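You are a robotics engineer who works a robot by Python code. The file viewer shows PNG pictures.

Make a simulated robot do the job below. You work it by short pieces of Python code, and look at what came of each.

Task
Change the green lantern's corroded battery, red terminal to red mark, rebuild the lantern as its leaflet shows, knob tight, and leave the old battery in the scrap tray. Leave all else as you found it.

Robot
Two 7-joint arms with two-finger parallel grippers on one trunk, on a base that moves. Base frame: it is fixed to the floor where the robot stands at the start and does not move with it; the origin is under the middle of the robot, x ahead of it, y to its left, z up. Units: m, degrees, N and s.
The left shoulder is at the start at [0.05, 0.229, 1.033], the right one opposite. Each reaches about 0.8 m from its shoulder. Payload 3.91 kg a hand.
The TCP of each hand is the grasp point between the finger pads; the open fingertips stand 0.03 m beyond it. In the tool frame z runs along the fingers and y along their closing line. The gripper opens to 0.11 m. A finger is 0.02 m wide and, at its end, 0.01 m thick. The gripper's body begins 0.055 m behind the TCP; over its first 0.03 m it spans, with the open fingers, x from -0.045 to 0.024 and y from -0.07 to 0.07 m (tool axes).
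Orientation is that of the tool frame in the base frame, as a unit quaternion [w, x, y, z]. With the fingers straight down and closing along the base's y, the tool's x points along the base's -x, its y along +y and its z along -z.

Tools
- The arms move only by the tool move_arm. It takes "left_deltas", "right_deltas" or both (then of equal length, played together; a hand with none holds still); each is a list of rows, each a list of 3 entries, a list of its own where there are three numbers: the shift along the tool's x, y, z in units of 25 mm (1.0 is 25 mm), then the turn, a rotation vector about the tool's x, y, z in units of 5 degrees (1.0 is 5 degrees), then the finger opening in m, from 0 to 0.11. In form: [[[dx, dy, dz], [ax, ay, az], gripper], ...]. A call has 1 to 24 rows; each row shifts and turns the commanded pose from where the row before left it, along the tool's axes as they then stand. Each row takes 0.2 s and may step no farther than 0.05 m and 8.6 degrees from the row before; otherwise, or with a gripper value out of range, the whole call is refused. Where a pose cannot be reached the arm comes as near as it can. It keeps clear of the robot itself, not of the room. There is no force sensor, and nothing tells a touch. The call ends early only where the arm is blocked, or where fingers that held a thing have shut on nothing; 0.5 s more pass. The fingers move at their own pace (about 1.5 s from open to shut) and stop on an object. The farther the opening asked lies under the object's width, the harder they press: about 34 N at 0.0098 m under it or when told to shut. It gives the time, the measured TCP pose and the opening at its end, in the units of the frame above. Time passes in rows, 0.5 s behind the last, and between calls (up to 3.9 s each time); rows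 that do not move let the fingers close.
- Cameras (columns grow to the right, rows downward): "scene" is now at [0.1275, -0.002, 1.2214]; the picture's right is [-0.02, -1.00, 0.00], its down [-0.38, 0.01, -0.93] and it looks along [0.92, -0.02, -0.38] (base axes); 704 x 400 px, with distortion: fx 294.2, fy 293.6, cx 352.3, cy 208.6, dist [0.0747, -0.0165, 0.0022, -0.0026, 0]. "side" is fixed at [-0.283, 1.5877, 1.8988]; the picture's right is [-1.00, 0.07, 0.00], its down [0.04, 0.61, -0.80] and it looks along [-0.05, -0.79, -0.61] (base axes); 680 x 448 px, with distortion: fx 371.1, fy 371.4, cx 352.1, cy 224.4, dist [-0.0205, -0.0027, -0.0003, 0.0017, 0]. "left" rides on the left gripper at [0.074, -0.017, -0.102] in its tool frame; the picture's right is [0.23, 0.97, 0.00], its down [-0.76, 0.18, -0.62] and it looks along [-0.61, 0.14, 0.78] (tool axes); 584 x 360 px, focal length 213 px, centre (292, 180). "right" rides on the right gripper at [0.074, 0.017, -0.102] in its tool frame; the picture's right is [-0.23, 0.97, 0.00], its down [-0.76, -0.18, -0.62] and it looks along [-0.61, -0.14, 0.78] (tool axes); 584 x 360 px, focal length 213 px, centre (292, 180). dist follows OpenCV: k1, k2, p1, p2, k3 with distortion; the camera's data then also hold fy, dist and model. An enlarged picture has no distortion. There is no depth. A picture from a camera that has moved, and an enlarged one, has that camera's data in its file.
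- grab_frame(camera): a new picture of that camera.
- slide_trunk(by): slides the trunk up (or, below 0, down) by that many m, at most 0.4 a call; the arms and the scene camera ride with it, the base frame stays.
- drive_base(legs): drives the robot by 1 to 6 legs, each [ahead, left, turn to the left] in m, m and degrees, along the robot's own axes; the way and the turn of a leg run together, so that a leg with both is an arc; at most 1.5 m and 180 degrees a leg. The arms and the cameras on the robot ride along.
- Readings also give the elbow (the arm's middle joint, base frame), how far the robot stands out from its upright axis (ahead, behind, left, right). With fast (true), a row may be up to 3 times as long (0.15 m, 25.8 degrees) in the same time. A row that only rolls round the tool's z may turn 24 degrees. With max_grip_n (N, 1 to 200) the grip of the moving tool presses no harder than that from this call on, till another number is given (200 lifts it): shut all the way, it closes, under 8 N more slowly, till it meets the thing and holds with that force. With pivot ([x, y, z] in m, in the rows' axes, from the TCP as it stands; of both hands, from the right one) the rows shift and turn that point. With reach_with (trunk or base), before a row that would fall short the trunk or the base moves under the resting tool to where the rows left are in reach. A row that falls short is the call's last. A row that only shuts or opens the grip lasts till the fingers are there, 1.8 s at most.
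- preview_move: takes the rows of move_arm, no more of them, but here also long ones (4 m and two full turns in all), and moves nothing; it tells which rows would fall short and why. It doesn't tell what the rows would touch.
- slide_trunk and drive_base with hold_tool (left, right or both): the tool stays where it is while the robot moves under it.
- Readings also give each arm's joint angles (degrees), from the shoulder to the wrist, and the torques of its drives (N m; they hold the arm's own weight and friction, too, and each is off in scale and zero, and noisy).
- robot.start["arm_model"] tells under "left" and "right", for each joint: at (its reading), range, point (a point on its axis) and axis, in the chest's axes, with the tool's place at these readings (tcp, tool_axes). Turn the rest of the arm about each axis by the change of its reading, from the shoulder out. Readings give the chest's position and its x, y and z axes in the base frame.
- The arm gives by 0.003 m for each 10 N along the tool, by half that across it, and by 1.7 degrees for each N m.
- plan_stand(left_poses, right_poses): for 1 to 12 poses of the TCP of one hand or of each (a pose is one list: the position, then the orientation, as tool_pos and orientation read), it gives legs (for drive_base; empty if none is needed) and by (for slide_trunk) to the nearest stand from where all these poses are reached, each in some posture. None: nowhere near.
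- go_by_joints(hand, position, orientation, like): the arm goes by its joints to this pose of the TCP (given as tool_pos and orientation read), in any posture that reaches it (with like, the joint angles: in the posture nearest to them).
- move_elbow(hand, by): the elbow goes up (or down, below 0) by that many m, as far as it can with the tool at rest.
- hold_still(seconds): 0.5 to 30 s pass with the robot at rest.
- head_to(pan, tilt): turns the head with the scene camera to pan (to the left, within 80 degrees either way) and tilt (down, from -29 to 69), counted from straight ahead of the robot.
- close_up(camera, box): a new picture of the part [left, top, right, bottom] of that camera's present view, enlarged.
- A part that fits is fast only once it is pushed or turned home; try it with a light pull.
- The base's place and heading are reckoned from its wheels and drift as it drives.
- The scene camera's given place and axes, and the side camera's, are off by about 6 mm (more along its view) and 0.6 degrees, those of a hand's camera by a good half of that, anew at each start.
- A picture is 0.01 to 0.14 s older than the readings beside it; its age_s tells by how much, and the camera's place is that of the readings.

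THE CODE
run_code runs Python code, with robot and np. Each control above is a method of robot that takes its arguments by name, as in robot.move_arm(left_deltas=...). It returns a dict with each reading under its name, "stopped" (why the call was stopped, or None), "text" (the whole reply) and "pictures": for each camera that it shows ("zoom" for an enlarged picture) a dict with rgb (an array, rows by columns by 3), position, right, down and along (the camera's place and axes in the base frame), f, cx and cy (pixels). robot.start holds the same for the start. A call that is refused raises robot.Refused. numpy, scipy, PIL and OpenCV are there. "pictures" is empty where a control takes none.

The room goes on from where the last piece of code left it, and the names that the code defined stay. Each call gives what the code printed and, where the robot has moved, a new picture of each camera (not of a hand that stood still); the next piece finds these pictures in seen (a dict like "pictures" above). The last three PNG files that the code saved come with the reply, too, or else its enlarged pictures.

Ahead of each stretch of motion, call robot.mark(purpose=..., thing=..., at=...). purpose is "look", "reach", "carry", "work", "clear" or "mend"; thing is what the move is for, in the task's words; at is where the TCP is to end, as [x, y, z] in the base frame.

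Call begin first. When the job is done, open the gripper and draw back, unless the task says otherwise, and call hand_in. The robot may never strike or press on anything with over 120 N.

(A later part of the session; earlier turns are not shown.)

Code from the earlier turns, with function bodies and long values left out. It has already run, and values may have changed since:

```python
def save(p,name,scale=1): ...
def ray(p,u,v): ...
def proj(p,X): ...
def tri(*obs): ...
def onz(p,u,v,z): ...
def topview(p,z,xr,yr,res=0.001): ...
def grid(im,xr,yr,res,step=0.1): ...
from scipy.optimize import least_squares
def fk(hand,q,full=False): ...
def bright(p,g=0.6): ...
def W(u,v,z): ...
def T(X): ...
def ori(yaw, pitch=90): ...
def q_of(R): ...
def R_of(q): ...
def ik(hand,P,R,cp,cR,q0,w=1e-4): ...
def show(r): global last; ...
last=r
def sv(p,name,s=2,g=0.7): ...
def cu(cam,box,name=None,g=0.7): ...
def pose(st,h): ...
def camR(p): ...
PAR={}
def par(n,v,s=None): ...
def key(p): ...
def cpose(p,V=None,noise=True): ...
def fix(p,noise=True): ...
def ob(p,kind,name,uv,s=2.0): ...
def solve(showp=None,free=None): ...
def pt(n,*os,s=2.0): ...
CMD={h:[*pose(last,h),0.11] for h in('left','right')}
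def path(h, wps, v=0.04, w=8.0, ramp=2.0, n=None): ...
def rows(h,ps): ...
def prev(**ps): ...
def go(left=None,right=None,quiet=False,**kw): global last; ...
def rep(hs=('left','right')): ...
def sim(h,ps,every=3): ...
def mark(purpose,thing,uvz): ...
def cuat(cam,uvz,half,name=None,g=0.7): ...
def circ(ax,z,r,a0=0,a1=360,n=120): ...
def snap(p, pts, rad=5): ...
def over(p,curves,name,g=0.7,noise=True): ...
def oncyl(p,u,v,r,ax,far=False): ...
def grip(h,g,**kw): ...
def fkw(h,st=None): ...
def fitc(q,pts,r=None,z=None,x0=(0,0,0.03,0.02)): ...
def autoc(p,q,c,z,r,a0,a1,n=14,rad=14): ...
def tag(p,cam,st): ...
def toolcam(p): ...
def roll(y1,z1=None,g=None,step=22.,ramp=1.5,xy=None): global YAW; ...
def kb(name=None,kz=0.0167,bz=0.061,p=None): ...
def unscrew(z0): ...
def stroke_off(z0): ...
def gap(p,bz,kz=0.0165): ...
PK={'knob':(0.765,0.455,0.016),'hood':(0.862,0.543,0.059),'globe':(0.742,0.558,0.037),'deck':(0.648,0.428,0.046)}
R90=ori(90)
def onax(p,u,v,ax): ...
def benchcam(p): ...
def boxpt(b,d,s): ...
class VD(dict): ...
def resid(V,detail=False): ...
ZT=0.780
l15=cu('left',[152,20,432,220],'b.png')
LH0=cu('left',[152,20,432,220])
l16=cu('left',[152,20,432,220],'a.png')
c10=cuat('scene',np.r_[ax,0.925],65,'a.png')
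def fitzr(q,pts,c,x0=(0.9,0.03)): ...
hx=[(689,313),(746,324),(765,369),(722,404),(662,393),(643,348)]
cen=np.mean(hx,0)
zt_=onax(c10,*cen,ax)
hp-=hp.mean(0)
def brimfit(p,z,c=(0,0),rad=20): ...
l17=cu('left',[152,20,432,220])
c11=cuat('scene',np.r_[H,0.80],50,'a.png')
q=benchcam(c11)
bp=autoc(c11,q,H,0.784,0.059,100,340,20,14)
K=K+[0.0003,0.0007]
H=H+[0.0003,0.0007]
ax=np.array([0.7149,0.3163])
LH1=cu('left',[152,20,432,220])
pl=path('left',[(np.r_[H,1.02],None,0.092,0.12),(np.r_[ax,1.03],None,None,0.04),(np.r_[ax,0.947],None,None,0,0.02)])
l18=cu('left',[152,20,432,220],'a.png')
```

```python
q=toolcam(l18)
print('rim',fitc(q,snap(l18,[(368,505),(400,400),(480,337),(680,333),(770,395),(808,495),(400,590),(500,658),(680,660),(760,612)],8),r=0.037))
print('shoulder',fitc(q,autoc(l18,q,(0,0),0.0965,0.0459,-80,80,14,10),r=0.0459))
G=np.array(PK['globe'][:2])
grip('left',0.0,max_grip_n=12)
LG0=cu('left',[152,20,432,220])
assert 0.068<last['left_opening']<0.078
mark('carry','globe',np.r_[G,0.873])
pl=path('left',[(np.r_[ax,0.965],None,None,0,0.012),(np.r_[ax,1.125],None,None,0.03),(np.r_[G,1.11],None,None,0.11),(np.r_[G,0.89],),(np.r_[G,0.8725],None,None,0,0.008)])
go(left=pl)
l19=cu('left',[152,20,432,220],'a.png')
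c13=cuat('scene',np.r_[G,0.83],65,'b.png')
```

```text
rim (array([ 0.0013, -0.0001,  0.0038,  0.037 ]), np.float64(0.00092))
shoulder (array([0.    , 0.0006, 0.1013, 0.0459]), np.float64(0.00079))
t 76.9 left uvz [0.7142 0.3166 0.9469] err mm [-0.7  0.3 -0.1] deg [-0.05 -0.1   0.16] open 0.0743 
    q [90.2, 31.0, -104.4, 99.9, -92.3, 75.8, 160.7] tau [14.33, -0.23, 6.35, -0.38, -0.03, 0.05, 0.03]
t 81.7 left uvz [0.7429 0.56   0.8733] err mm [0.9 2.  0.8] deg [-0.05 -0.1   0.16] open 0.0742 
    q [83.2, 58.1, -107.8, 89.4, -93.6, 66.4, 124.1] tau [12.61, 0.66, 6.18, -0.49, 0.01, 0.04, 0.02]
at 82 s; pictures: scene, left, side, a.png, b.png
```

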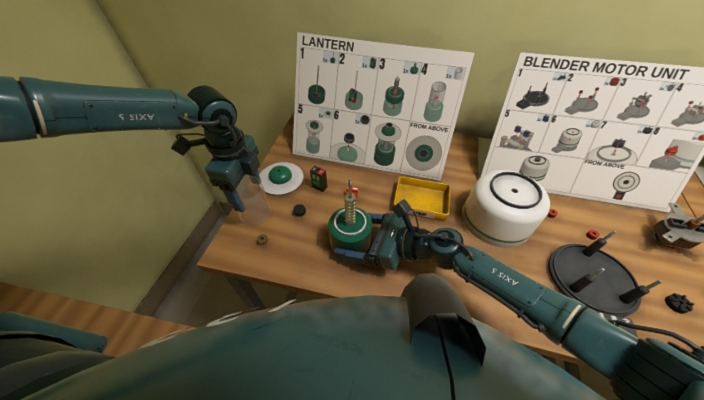

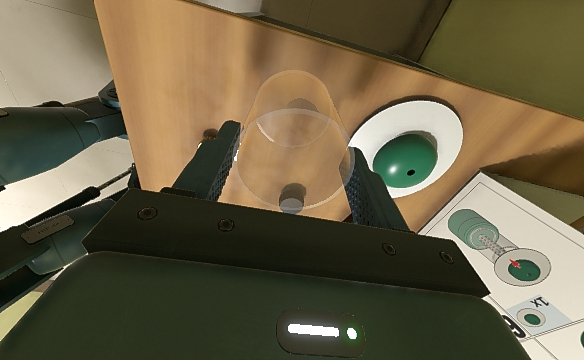

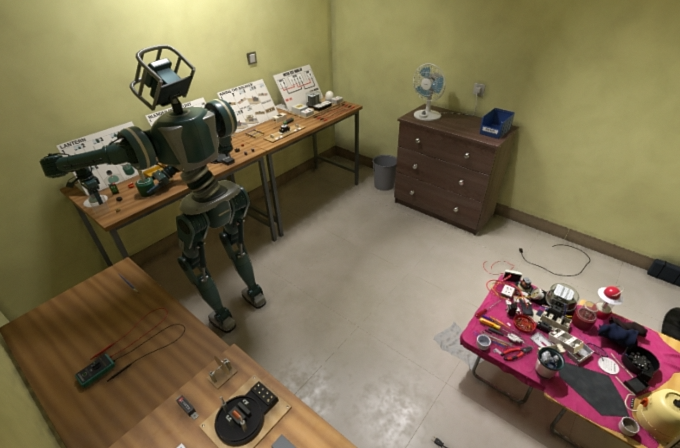

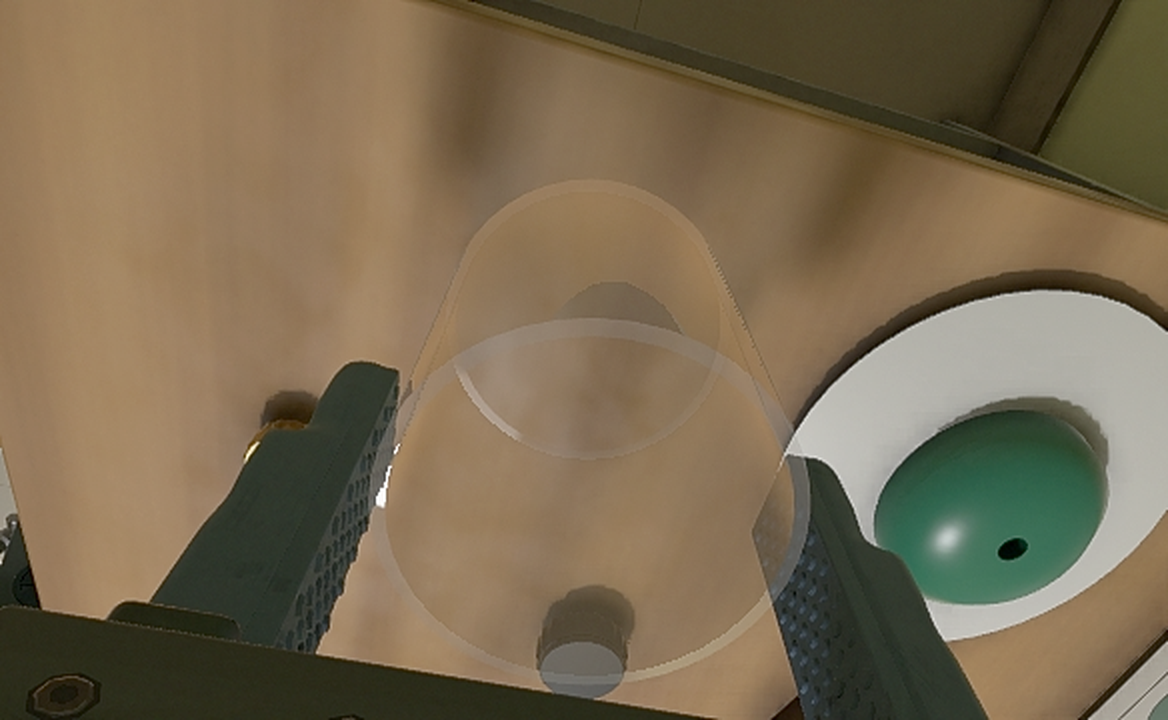

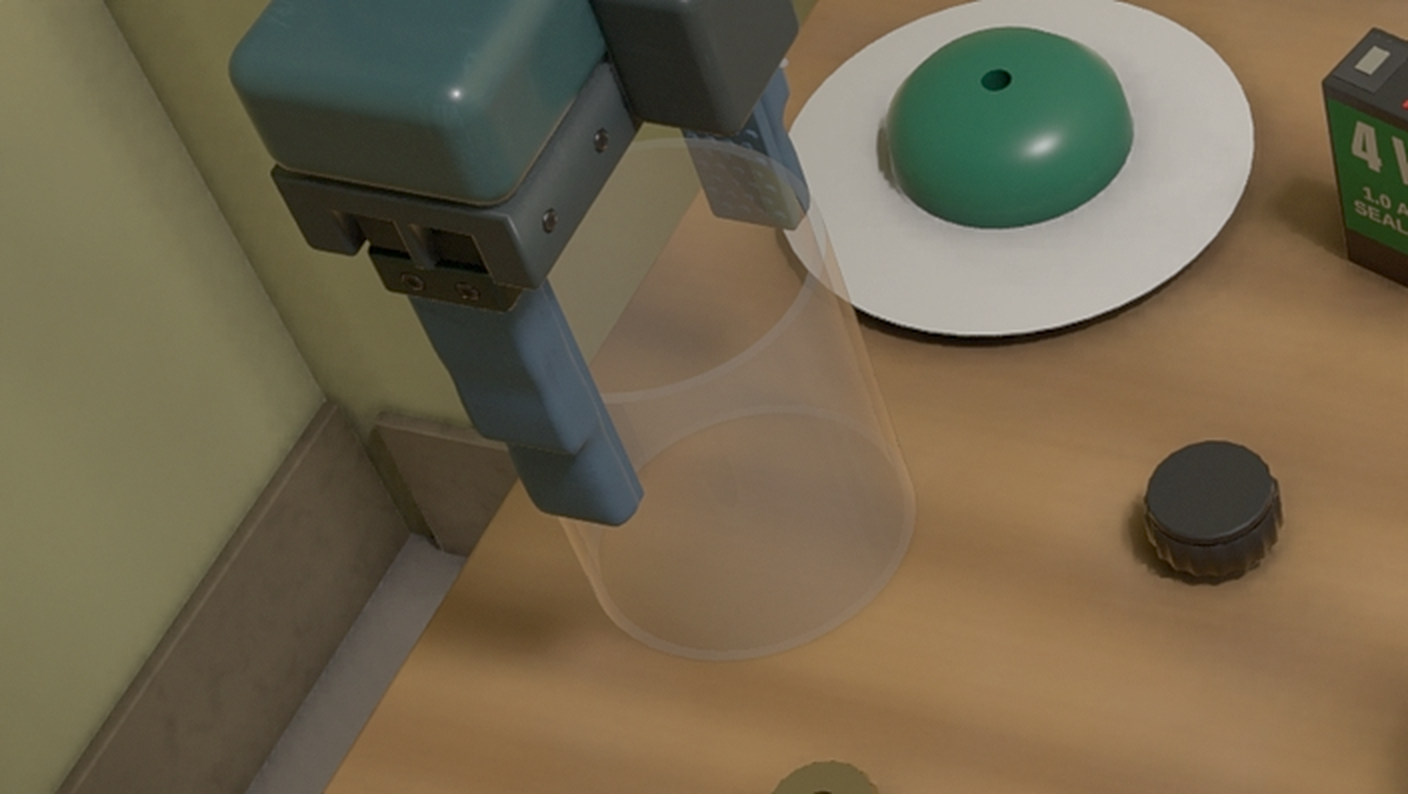

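```python
q=toolcam(l19)
gb=fitc(q,snap(l19,[(470,241),(510,201),(590,179),(660,197),(705,240),(590,460),(680,425),(715,380),(490,419),(460,378)],6),r=0.037);print('bottom',gb)
gt=fitc(q,snap(l19,[(590,318),(480,341),(690,337),(760,385),(809,510),(760,618),(680,666),(500,665),(420,610),(372,520)],6),r=0.037);print('top',gt)
print('scene',fitc(benchcam(c13),snap(c13,[(915,510),(880,590),(800,646),(720,661),(640,640),(600,600),(780,406),(680,432),(860,425)],6),r=0.037,x0=(*G,0.78,0.037)))
zb_=T(l19['pose','left'][0])[2]-gb[0][2];print('globe bottom z',zb_)
if zb_<0.7815:
    mark('clear','globe',np.r_[G,0.93])
    grip('left',0.092,quiet=True)
    LG1=cu('left',[152,20,432,220],'c.png')
    mark('reach','LED deck',np.r_[ax,0.942])
    pl=path('left',[(np.r_[G,0.92],),(np.r_[G,1.03],None,0.075,0.08),(np.r_[ax,1.035],None,0.045,0.04),(np.r_[ax,0.942],None,0.04,0,0.02)])
    go(left=pl)
    l20=cu('left',[192,38,392,220],'a.png')
    c14=cuat('scene',np.r_[ax,0.9],65,'b.png')
```

```text
bottom (array([-0.0002, -0.0004,  0.0938,  0.037 ]), np.float64(0.0005))
top (array([-0.0002,  0.0006,  0.0056,  0.037 ]), np.float64(0.00065))
scene (array([0.7516, 0.5691, 0.7641, 0.037 ]), np.float64(0.0004))
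globe bottom z 0.7793623227571254
t 86.2 left uvz [0.7147 0.3177 0.9423] err mm [-0.2  1.4  0.3] deg [0.2  0.16 0.05] open 0.0419 
    q [89.2, 31.2, -103.6, 99.6, -92.8, 76.5, 160.2] tau [13.98, -0.81, 6.24, -0.56, 0.09, 0.17, 0.0]
at 86 s; pictures: scene, left, side, c.png, a.png, b.png
```

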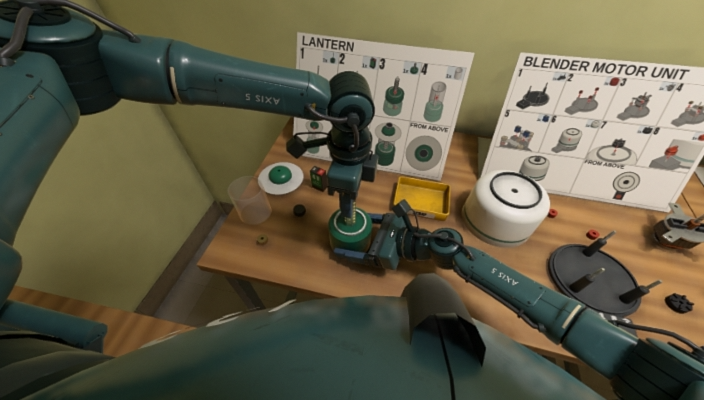

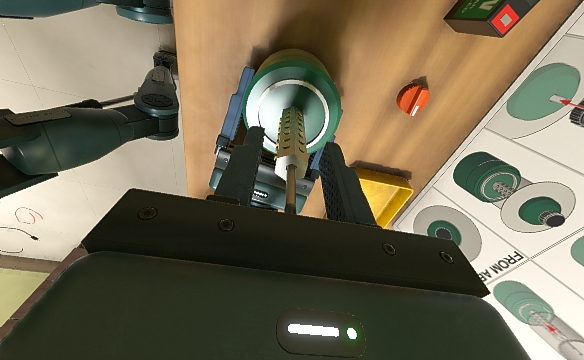

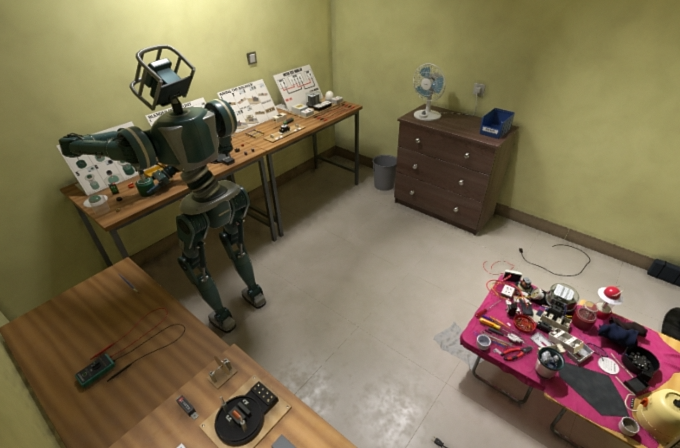

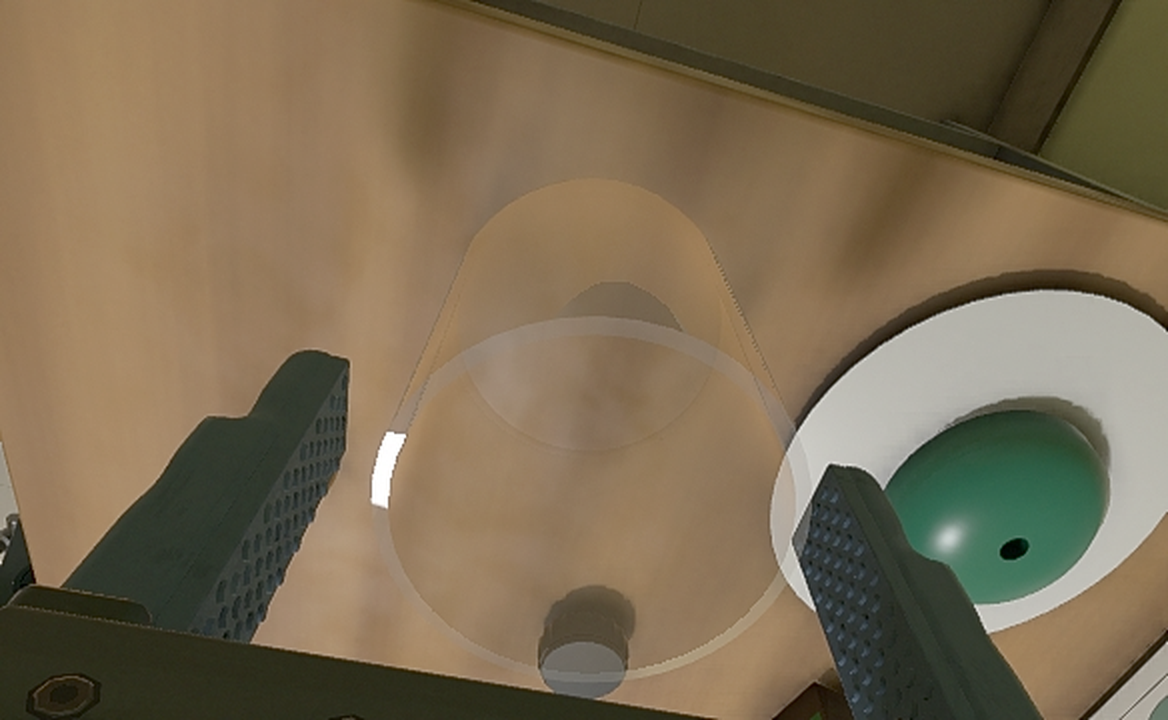

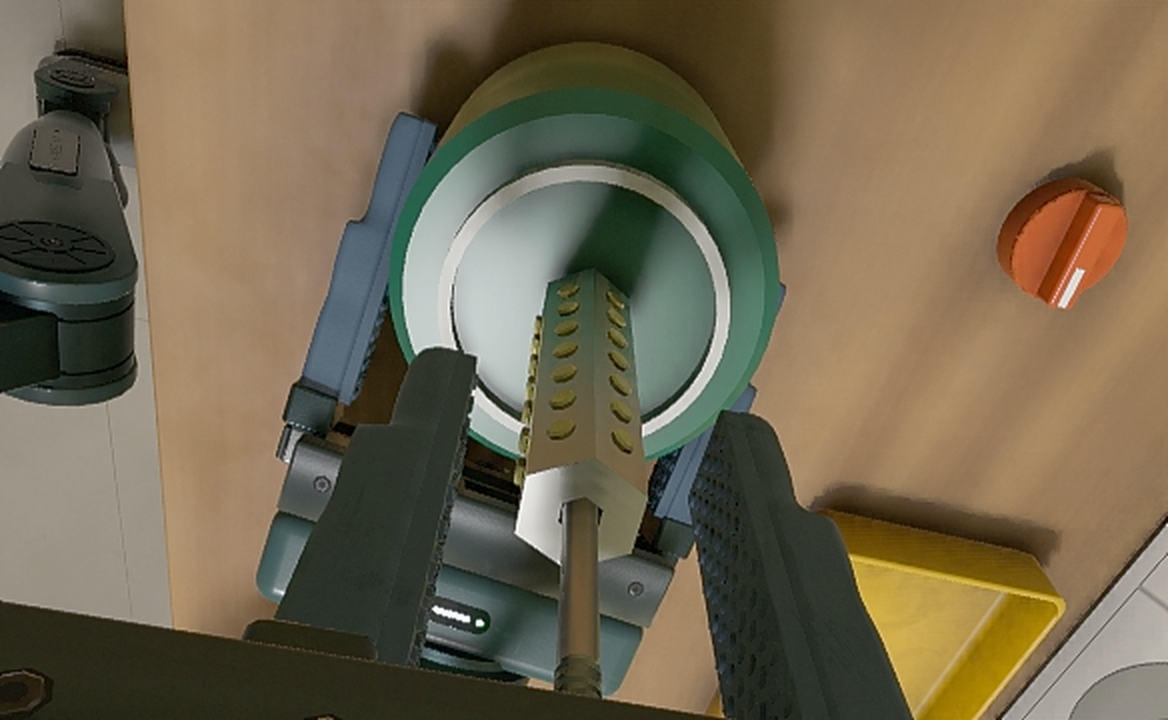

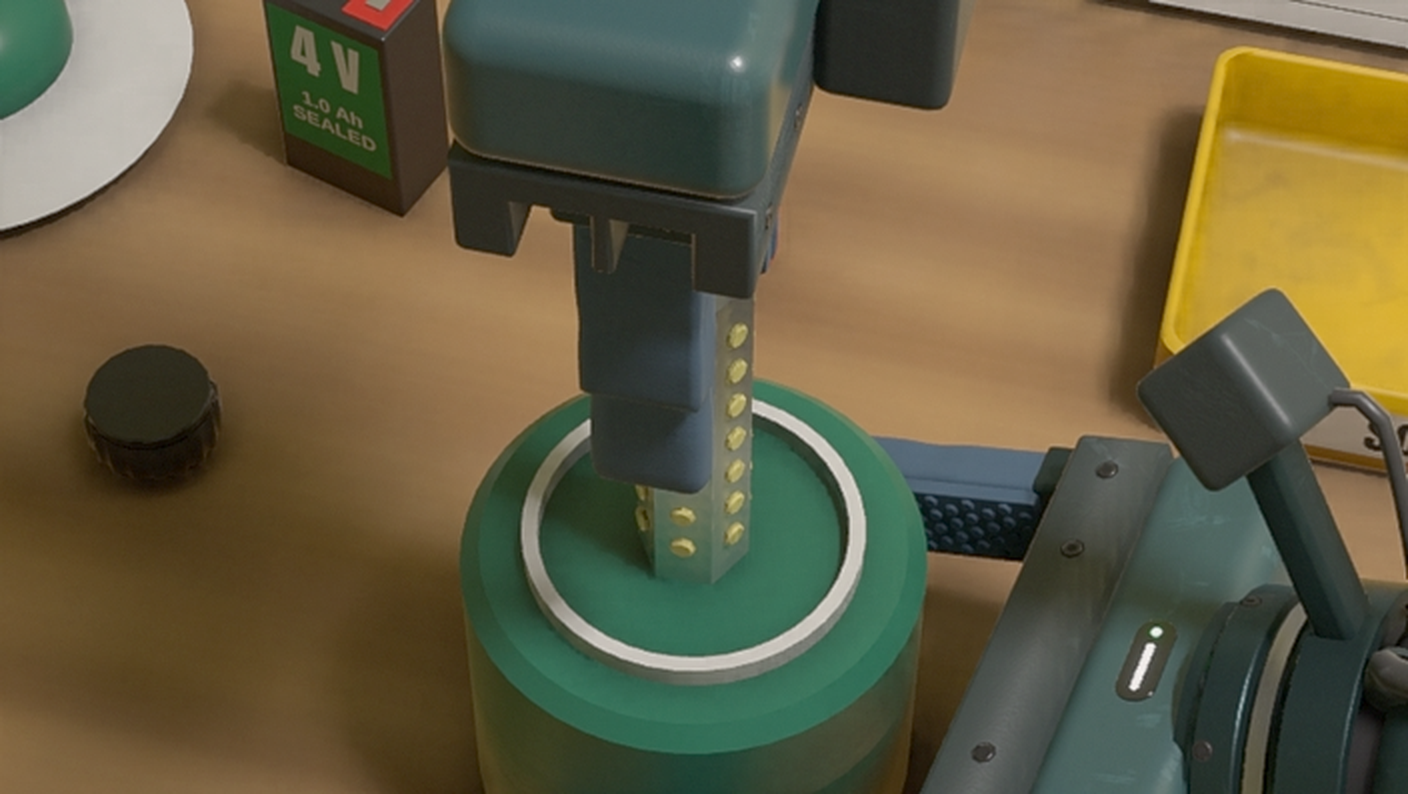

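```python
def hexfit(p,pts,angs,z0=0.006,z=None):
    q=toolcam(p)
    def f(x):
        t=np.radians(np.array(angs))+x[3];X=np.c_[x[0]+0.0109*np.cos(t),x[1]+0.0109*np.sin(t),np.full(len(t),x[2] if z is None else z)]
        return np.r_[(proj(q,X)*2-np.array(pts)).ravel(),(x[2]-z0)*100]
    s=least_squares(f,[0,0,z0,0],x_scale=1e-3);print('hex',(s.x[:3]*1e3).round(2),np.degrees(s.x[3]).round(1),s.fun.std().round(2));return s.x
def ringfit(p,z,c=(0,0),a=100,zfix=True):
    q=toolcam(p);bp=autoc(p,q,c,z,0.0303,-a,a,24,12)
    for _ in range(3):
        b,s_=fitc(q,bp,z=z);e=np.array([abs(np.linalg.norm(onz(q,u/2,v/2,b[2])[:2]-b[:2])-b[3]) for u,v in bp]);bp=bp[e<max(2*s_,0.00015)]
    print('ring inner',(b*1e3).round(2),s_,len(bp));return b
hexfit(l20,[(596,459),(646,494),(633,553),(514,530),(526,475)],[0,60,120,-120,-60],z=0.006)
ringfit(l20,0.083,(-0.001,-0.001))
D=np.array(PK['deck'][:2])
grip('left',0.0,max_grip_n=25)
LD0=cu('left',[192,38,392,220],'c.png');ringfit(LD0,0.083,(-0.001,-0.0005))
mark('carry','LED deck',np.r_[D,0.9])
go(left=path('left',[(np.r_[ax,0.995],)],v=0.014))
l21=cu('left',[192,38,392,220],'a.png');ringfit(l21,0.083,(-0.001,-0.0005))
r9=cu('right',[78,0,478,247],'b.png');rep(['right'])
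s11=cu('side',[120,160,170,200],'c.png')
```

```text
hex [-1.85 -1.09  6.  ] -1.4 1.88
ring inner [ 0.79 -1.51 83.   30.86] 0.00074 20
t 87.1 left uvz [0.7142 0.3175 0.9426] err mm [-0.7  1.2  0.6] deg [ 0.16 -0.2   0.05] open 0.02 
    q [89.3, 31.2, -103.6, 100.0, -93.3, 76.5, 160.6] tau [14.82, 0.29, 6.17, -0.27, -0.13, 0.04, 0.04]
ring inner [-1.71 -1.1  83.   31.17] 0.00096 24
t 88.7 left uvz [0.7142 0.3165 0.9952] err mm [-0.7  0.2  0.2] deg [ 0.16 -0.2   0.05] open 0.0195 
    q [95.7, 32.0, -101.5, 101.9, -87.2, 80.8, 160.6] tau [14.74, -1.14, 6.92, -1.1, 0.03, 0.02, 0.04]
ring inner [-1.33 -1.13 83.   31.1 ] 0.00099 24
t 88.7 right uvz [0.7112 0.3001 0.8137] err mm [-1.1 -0.1 -0.5] deg [-0.02  0.09 -0.05] open 0.0911 
    q [37.9, 18.1, -73.1, 72.7, -59.5, 26.5, -85.7] tau [11.93, -3.12, 4.52, 5.31, 0.4, 0.01, -0.02]
at 89 s; pictures: scene, left, side, a.png, b.png, c.png
```

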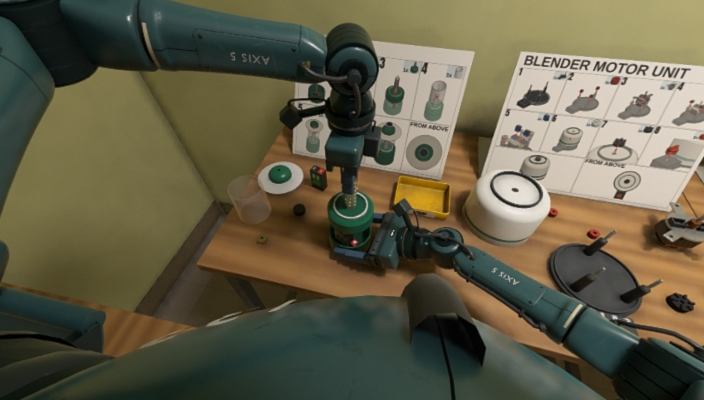

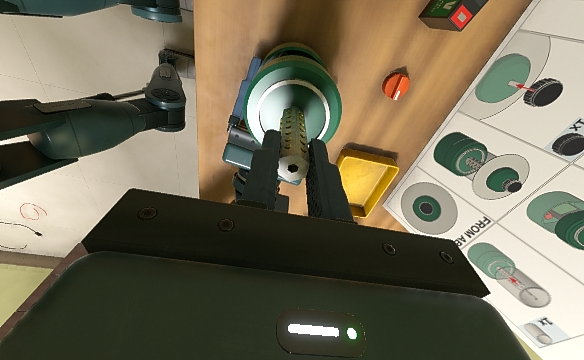

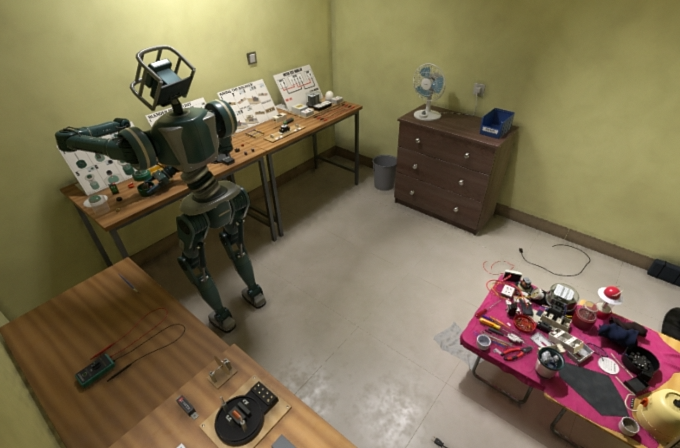

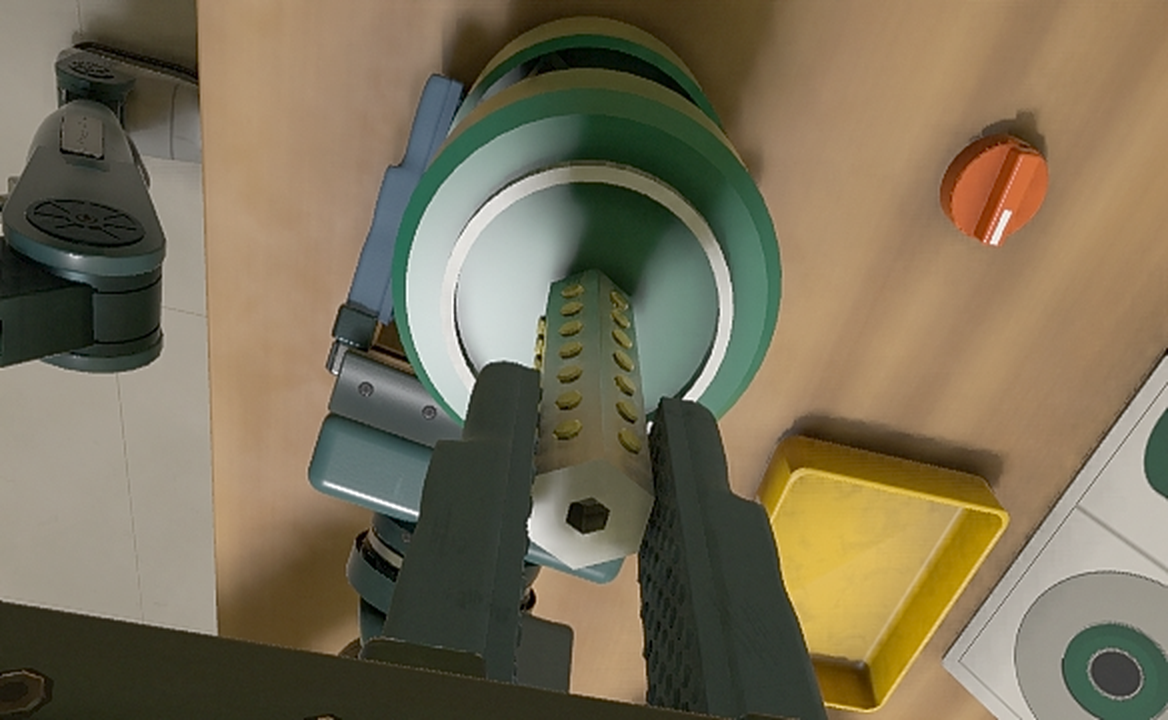

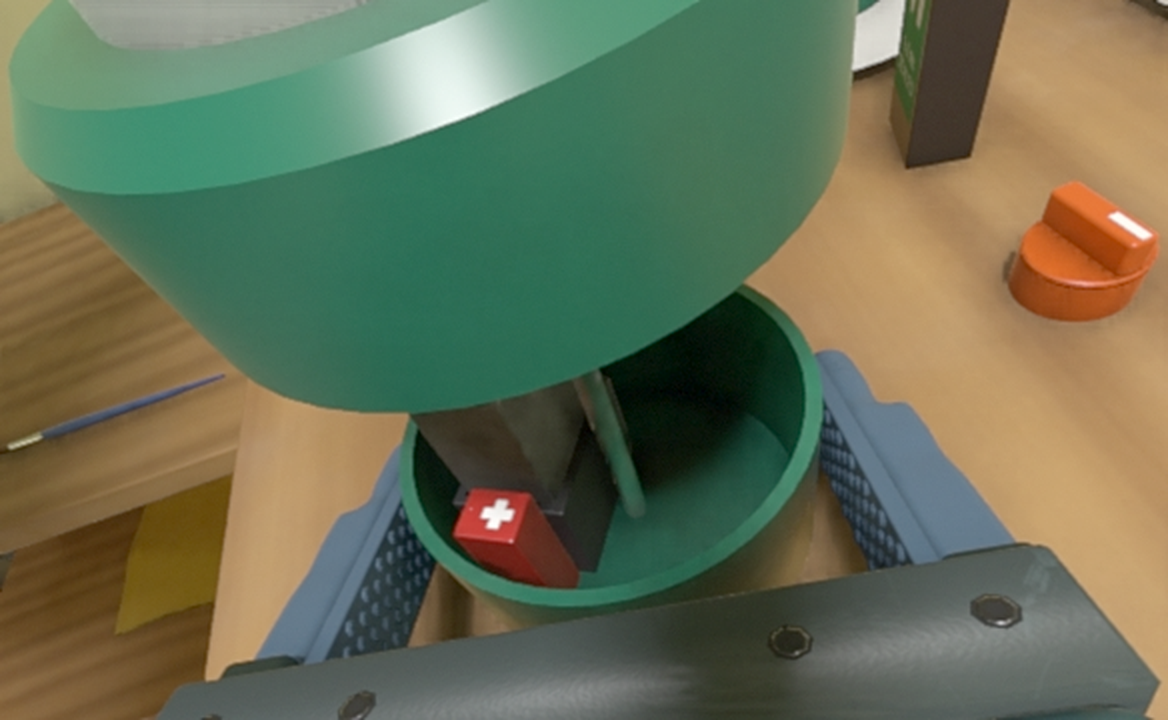

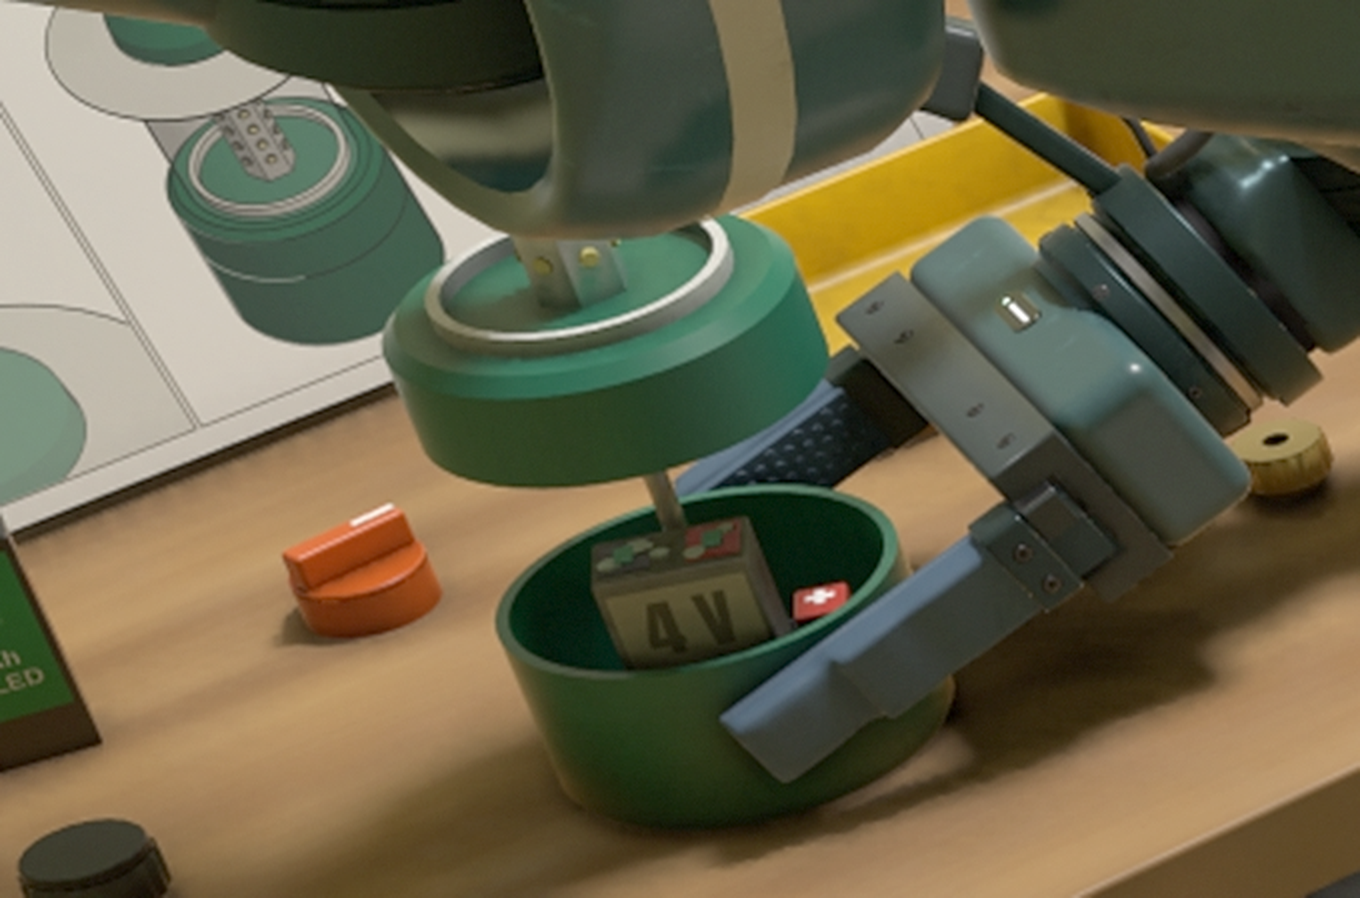

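```python
zb=np.mean([oncyl(r9,u,v,0.0459,ax)[2] for u,v in [(400,412),(520,396),(640,352),(750,277),(300,402)]]);print(zb,[oncyl(r9,u,v,0.0459,ax)[2] for u,v in [(400,412),(640,352),(150,194),(450,124),(580,607),(700,580)]])
zD=ZT+(0.995-zb)-0.0005;print(zD)
assert 0.893<zD<0.902
pl=path('left',[(np.r_[ax,1.145],None,None,0.025,0.02),(np.r_[D,1.135],None,None,0.05),(np.r_[D,zD+0.016],),(np.r_[D,zD],None,None,0,0.008)])
prev(left=pl)
go(left=pl)
l22=cu('left',[192,38,392,220],'a.png')
c15=cuat('scene',[0.705,0.316,0.825],50,'b.png',0.55)
r10=cu('right',[185,85,375,215],'c.png',0.6)
```

```text
0.8781767614479108 [np.float64(0.8783181174256528), np.float64(0.8786531144746949), np.float64(0.9038543880830071), np.float64(0.9044661544139261), np.float64(0.8241629029200322), np.float64(0.8233721349000619)]
0.8963232385520893
every row is in reach
t 93.3 left uvz [0.6474 0.4275 0.897 ] err mm [-0.6 -0.5  0.7] deg [-0.16  0.2   0.16] open 0.0195 
    q [83.5, 54.0, -107.4, 117.2, -104.2, 71.8, 157.4] tau [11.7, 0.53, 5.99, 0.46, 0.09, 0.09, 0.0]
at 93 s; pictures: scene, left, side, a.png, b.png, c.png
```

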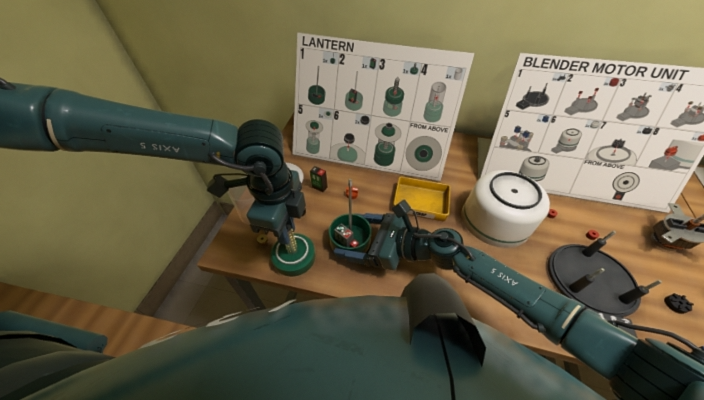

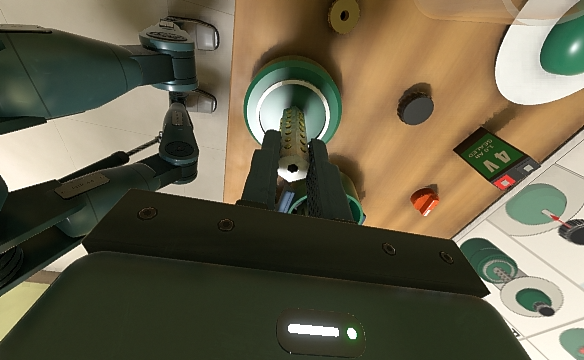

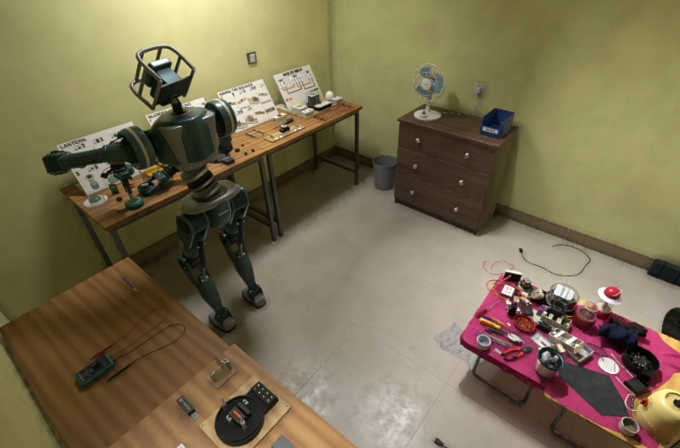

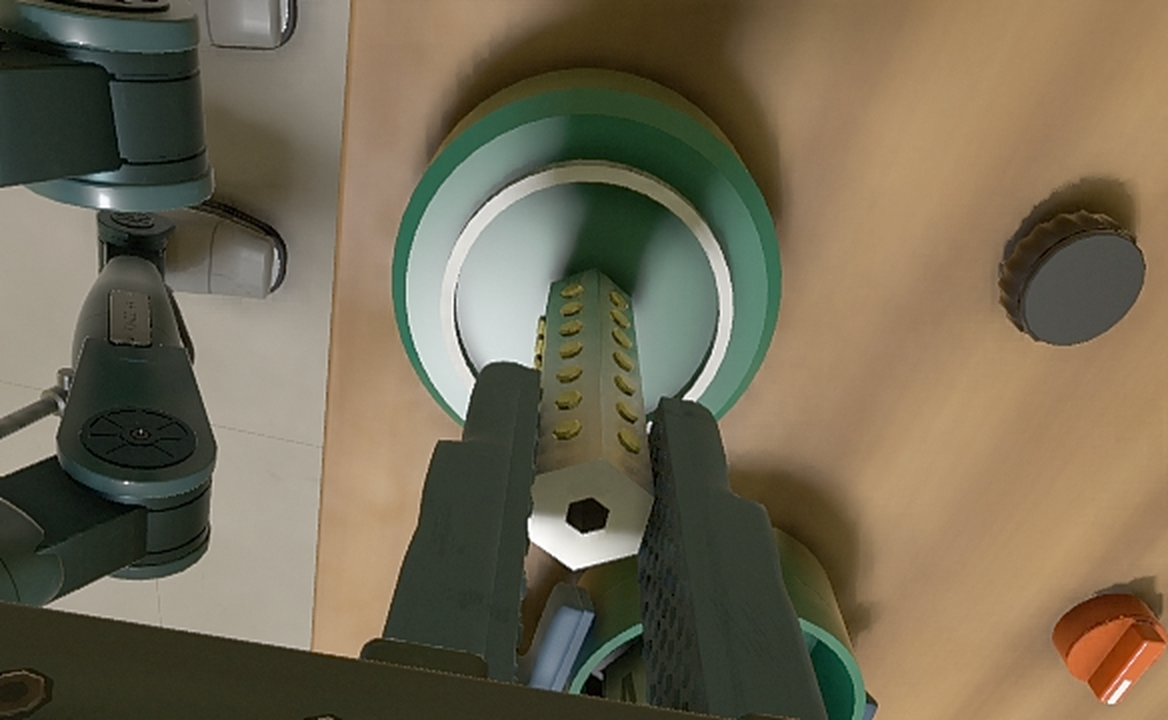

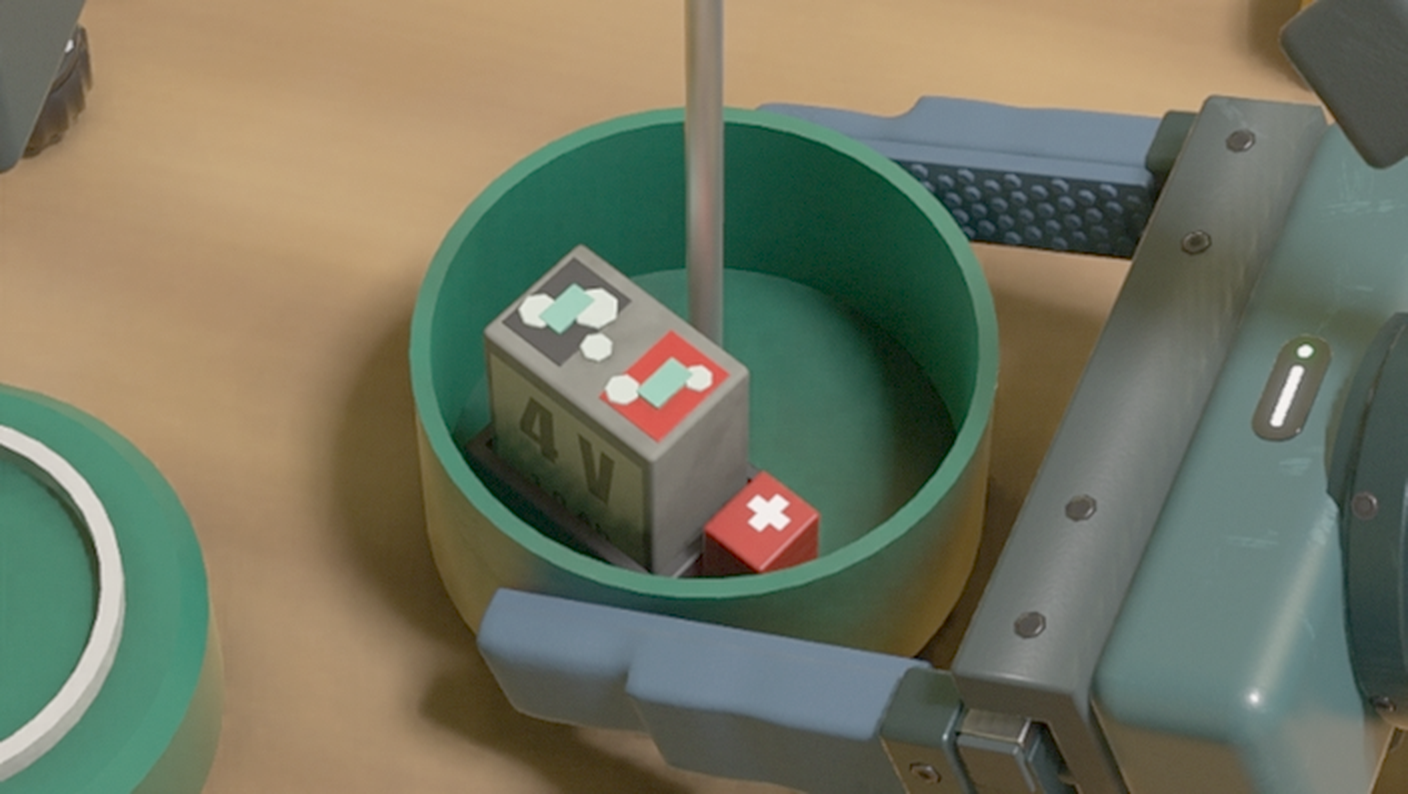

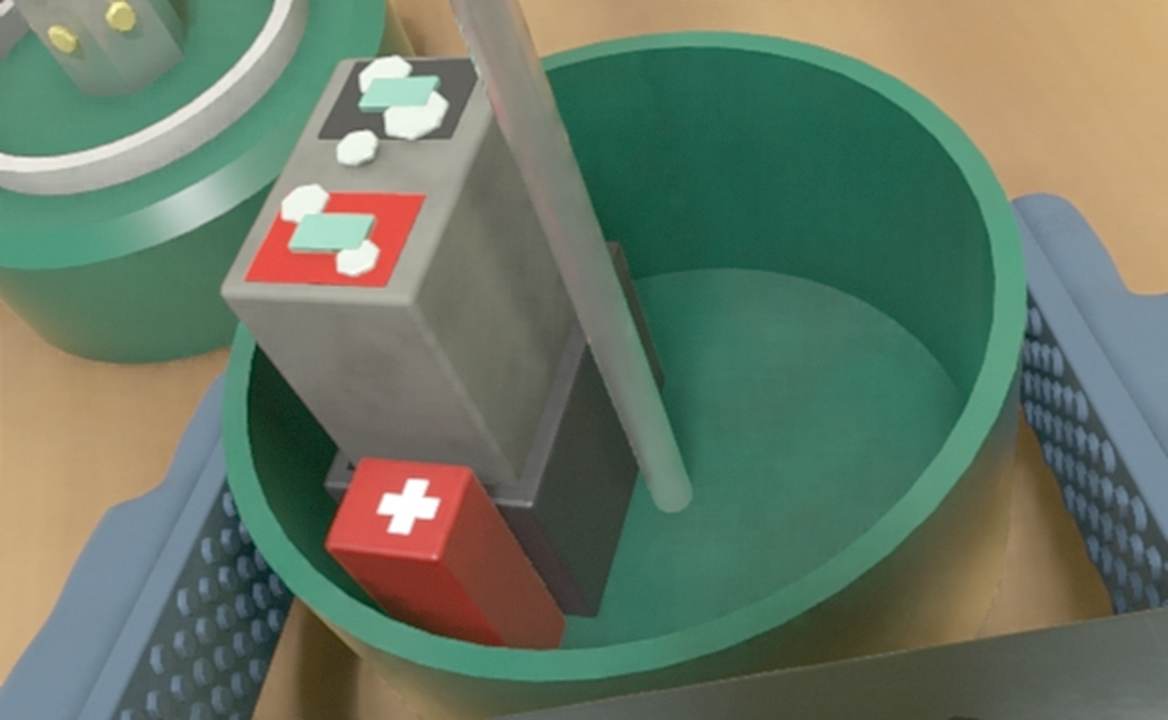

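```python
par('ob',[0.70,0.325,-0.52,0.785]);par('ax3',ax);par('rim',[0.825,0.0459])
for p,os_ in [(c15,[(-1,1,1,484,330),(1,1,1,582,243),(1,-1,1,750,370),(-1,-1,1,653,458)]),(r10,[(-1,1,1,340,59),(-1,-1,1,220,293),(1,-1,1,413,300)])]:
    for o in os_: ob(p,'p',('ob',)+o[:3],o[3:],3)
ob(c15,'c',('ax3','rim'),snap(c15,[(410,350),(998,360),(705,596),(640,112),(770,113),(470,205),(930,197),(480,512),(930,515)],8),2)
ob(r10,'c',('ax3','rim'),snap(r10,[(224,420),(300,603),(560,681),(800,612),(980,450),(1027,280),(950,120),(700,32),(830,51),(600,44)],8),2)
for n_,uv in [((2,1),(1240,140)),((1,1),(1196,242)),((1,-1),(1081,507)),((2,-1),(1030,624))]: ob(c15,'s',('right',)+n_,uv,3)
pt('plus',(c15,768,512),(r10,408,506));pt('ored',(c15,665,382),(r10,332,228));pt('oblk',(c15,567,307),(r10,399,91))
solve(['cam_scene','cam_left','cam_right','nb','ob','bdim','ax2','ax3','rim','plus','ored','oblk',key(c15),key(r10)])
def inbox(b,X):
    c,s_=np.cos(b[2]),np.sin(b[2]);d=X[:2]-b[:2];return np.array([c*d[0]+s_*d[1],-s_*d[0]+c*d[1],X[2]])
q=benchcam(r10);OB=PAR['ob'].copy()
print('axis in battery frame',inbox(OB,np.r_[PAR['ax3'],0]),'plus',inbox(OB,PAR['plus']),np.degrees(OB[2]))
print('rod foot',onax(r10,673,495,PAR['ax3']))
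for z in (0.783,0.785): print(inbox(OB,onz(q,598/2,615/2,z)))
for z in (0.806,0.808,0.81,0.812): print([inbox(OB,onz(q,u/2,v/2,z)) for u,v in [(531,503),(326,487),(520,485)]],inbox(OB,onz(benchcam(c15),466/2,445/2,z)))
c16=cuat('scene',[0.87,0.17,0.80],60,'a.png')
```

```text
rms 0.47
n_left_6.8 f ('left', -1, -1) [-0.5 -2.1]
n_left_6.8 f ('left', -1, 1) [-0.7  2.8]
cam_scene [ 0.0018 -0.0004 -0.0074 -0.0017 -0.0008 -0.0077] +- [0.0007 0.0009 0.0009 0.0017 0.0015 0.0018]
cam_left [-0.0007  0.001  -0.0007  0.0011 -0.0016 -0.0011] +- [0.0002 0.0003 0.0004 0.0017 0.0013 0.0012]
cam_right [ 0.0017  0.0014 -0.0066  0.0031  0.0022  0.0014] +- [0.0002 0.0003 0.0004 0.0017 0.0014 0.0012]
ax2 [0.7149 0.3164] +- [0.0003 0.0003]
nb [ 0.8584  0.4335 -0.2947  0.7799] +- [0.0005 0.0004 0.0074 0.0006]
bdim [0.0107 0.0172 0.0611] +- [0.0001 0.0001 0.0004]
ob [ 0.6961  0.3259 -0.4927  0.7847] +- [0.0004 0.0004 0.0085 0.0007]
ax3 [0.7136 0.3165] +- [0.0004 0.0004]
rim [0.8259 0.0461] +- [0.0006 0.0001]
n_scene_93.3 [-0.      0.     -0.     -0.0006  0.      0.0001] +- [0.0004 0.0004 0.0004 0.001  0.001  0.0017]
n_right_93.3 [-0.0001 -0.0001  0.0001  0.0005 -0.0001 -0.0001] +- [0.0004 0.0003 0.0004 0.0016 0.0017 0.0017]
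plus [0.6869 0.3002 0.8232] +- [0.0004 0.0005 0.0007]
ored [0.6913 0.3174 0.8473] +- [0.0004 0.0005 0.0006]
oblk [0.7008 0.3349 0.8472] +- [0.0004 0.0005 0.0006]
axis in battery frame [ 0.0199 -0.      0.    ] plus [ 0.0041 -0.027   0.8232] -28.229988033752758
rod foot [0.0001 0.     0.7844]
[ 0.0133 -0.0194  0.783 ]
[ 0.0141 -0.0202  0.785 ]
[array([ 0.0096, -0.0156,  0.806 ]), array([-0.0195, -0.0161,  0.806 ]), array([ 0.0074, -0.0132,  0.806 ])] [-0.0103  0.024   0.806 ]
[array([ 0.0106, -0.0167,  0.808 ]), array([-0.018 , -0.0173,  0.808 ]), array([ 0.0084, -0.0143,  0.808 ])] [-0.0112  0.0231  0.808 ]
[array([ 0.0116, -0.0178,  0.81  ]), array([-0.0165, -0.0184,  0.81  ]), array([ 0.0094, -0.0155,  0.81  ])] [-0.012   0.0221  0.81  ]
[array([ 0.0126, -0.019 ,  0.812 ]), array([-0.015 , -0.0195,  0.812 ]), array([ 0.0105, -0.0167,  0.812 ])] [-0.0129  0.0212  0.812 ]
at 93 s; pictures: a.png
```

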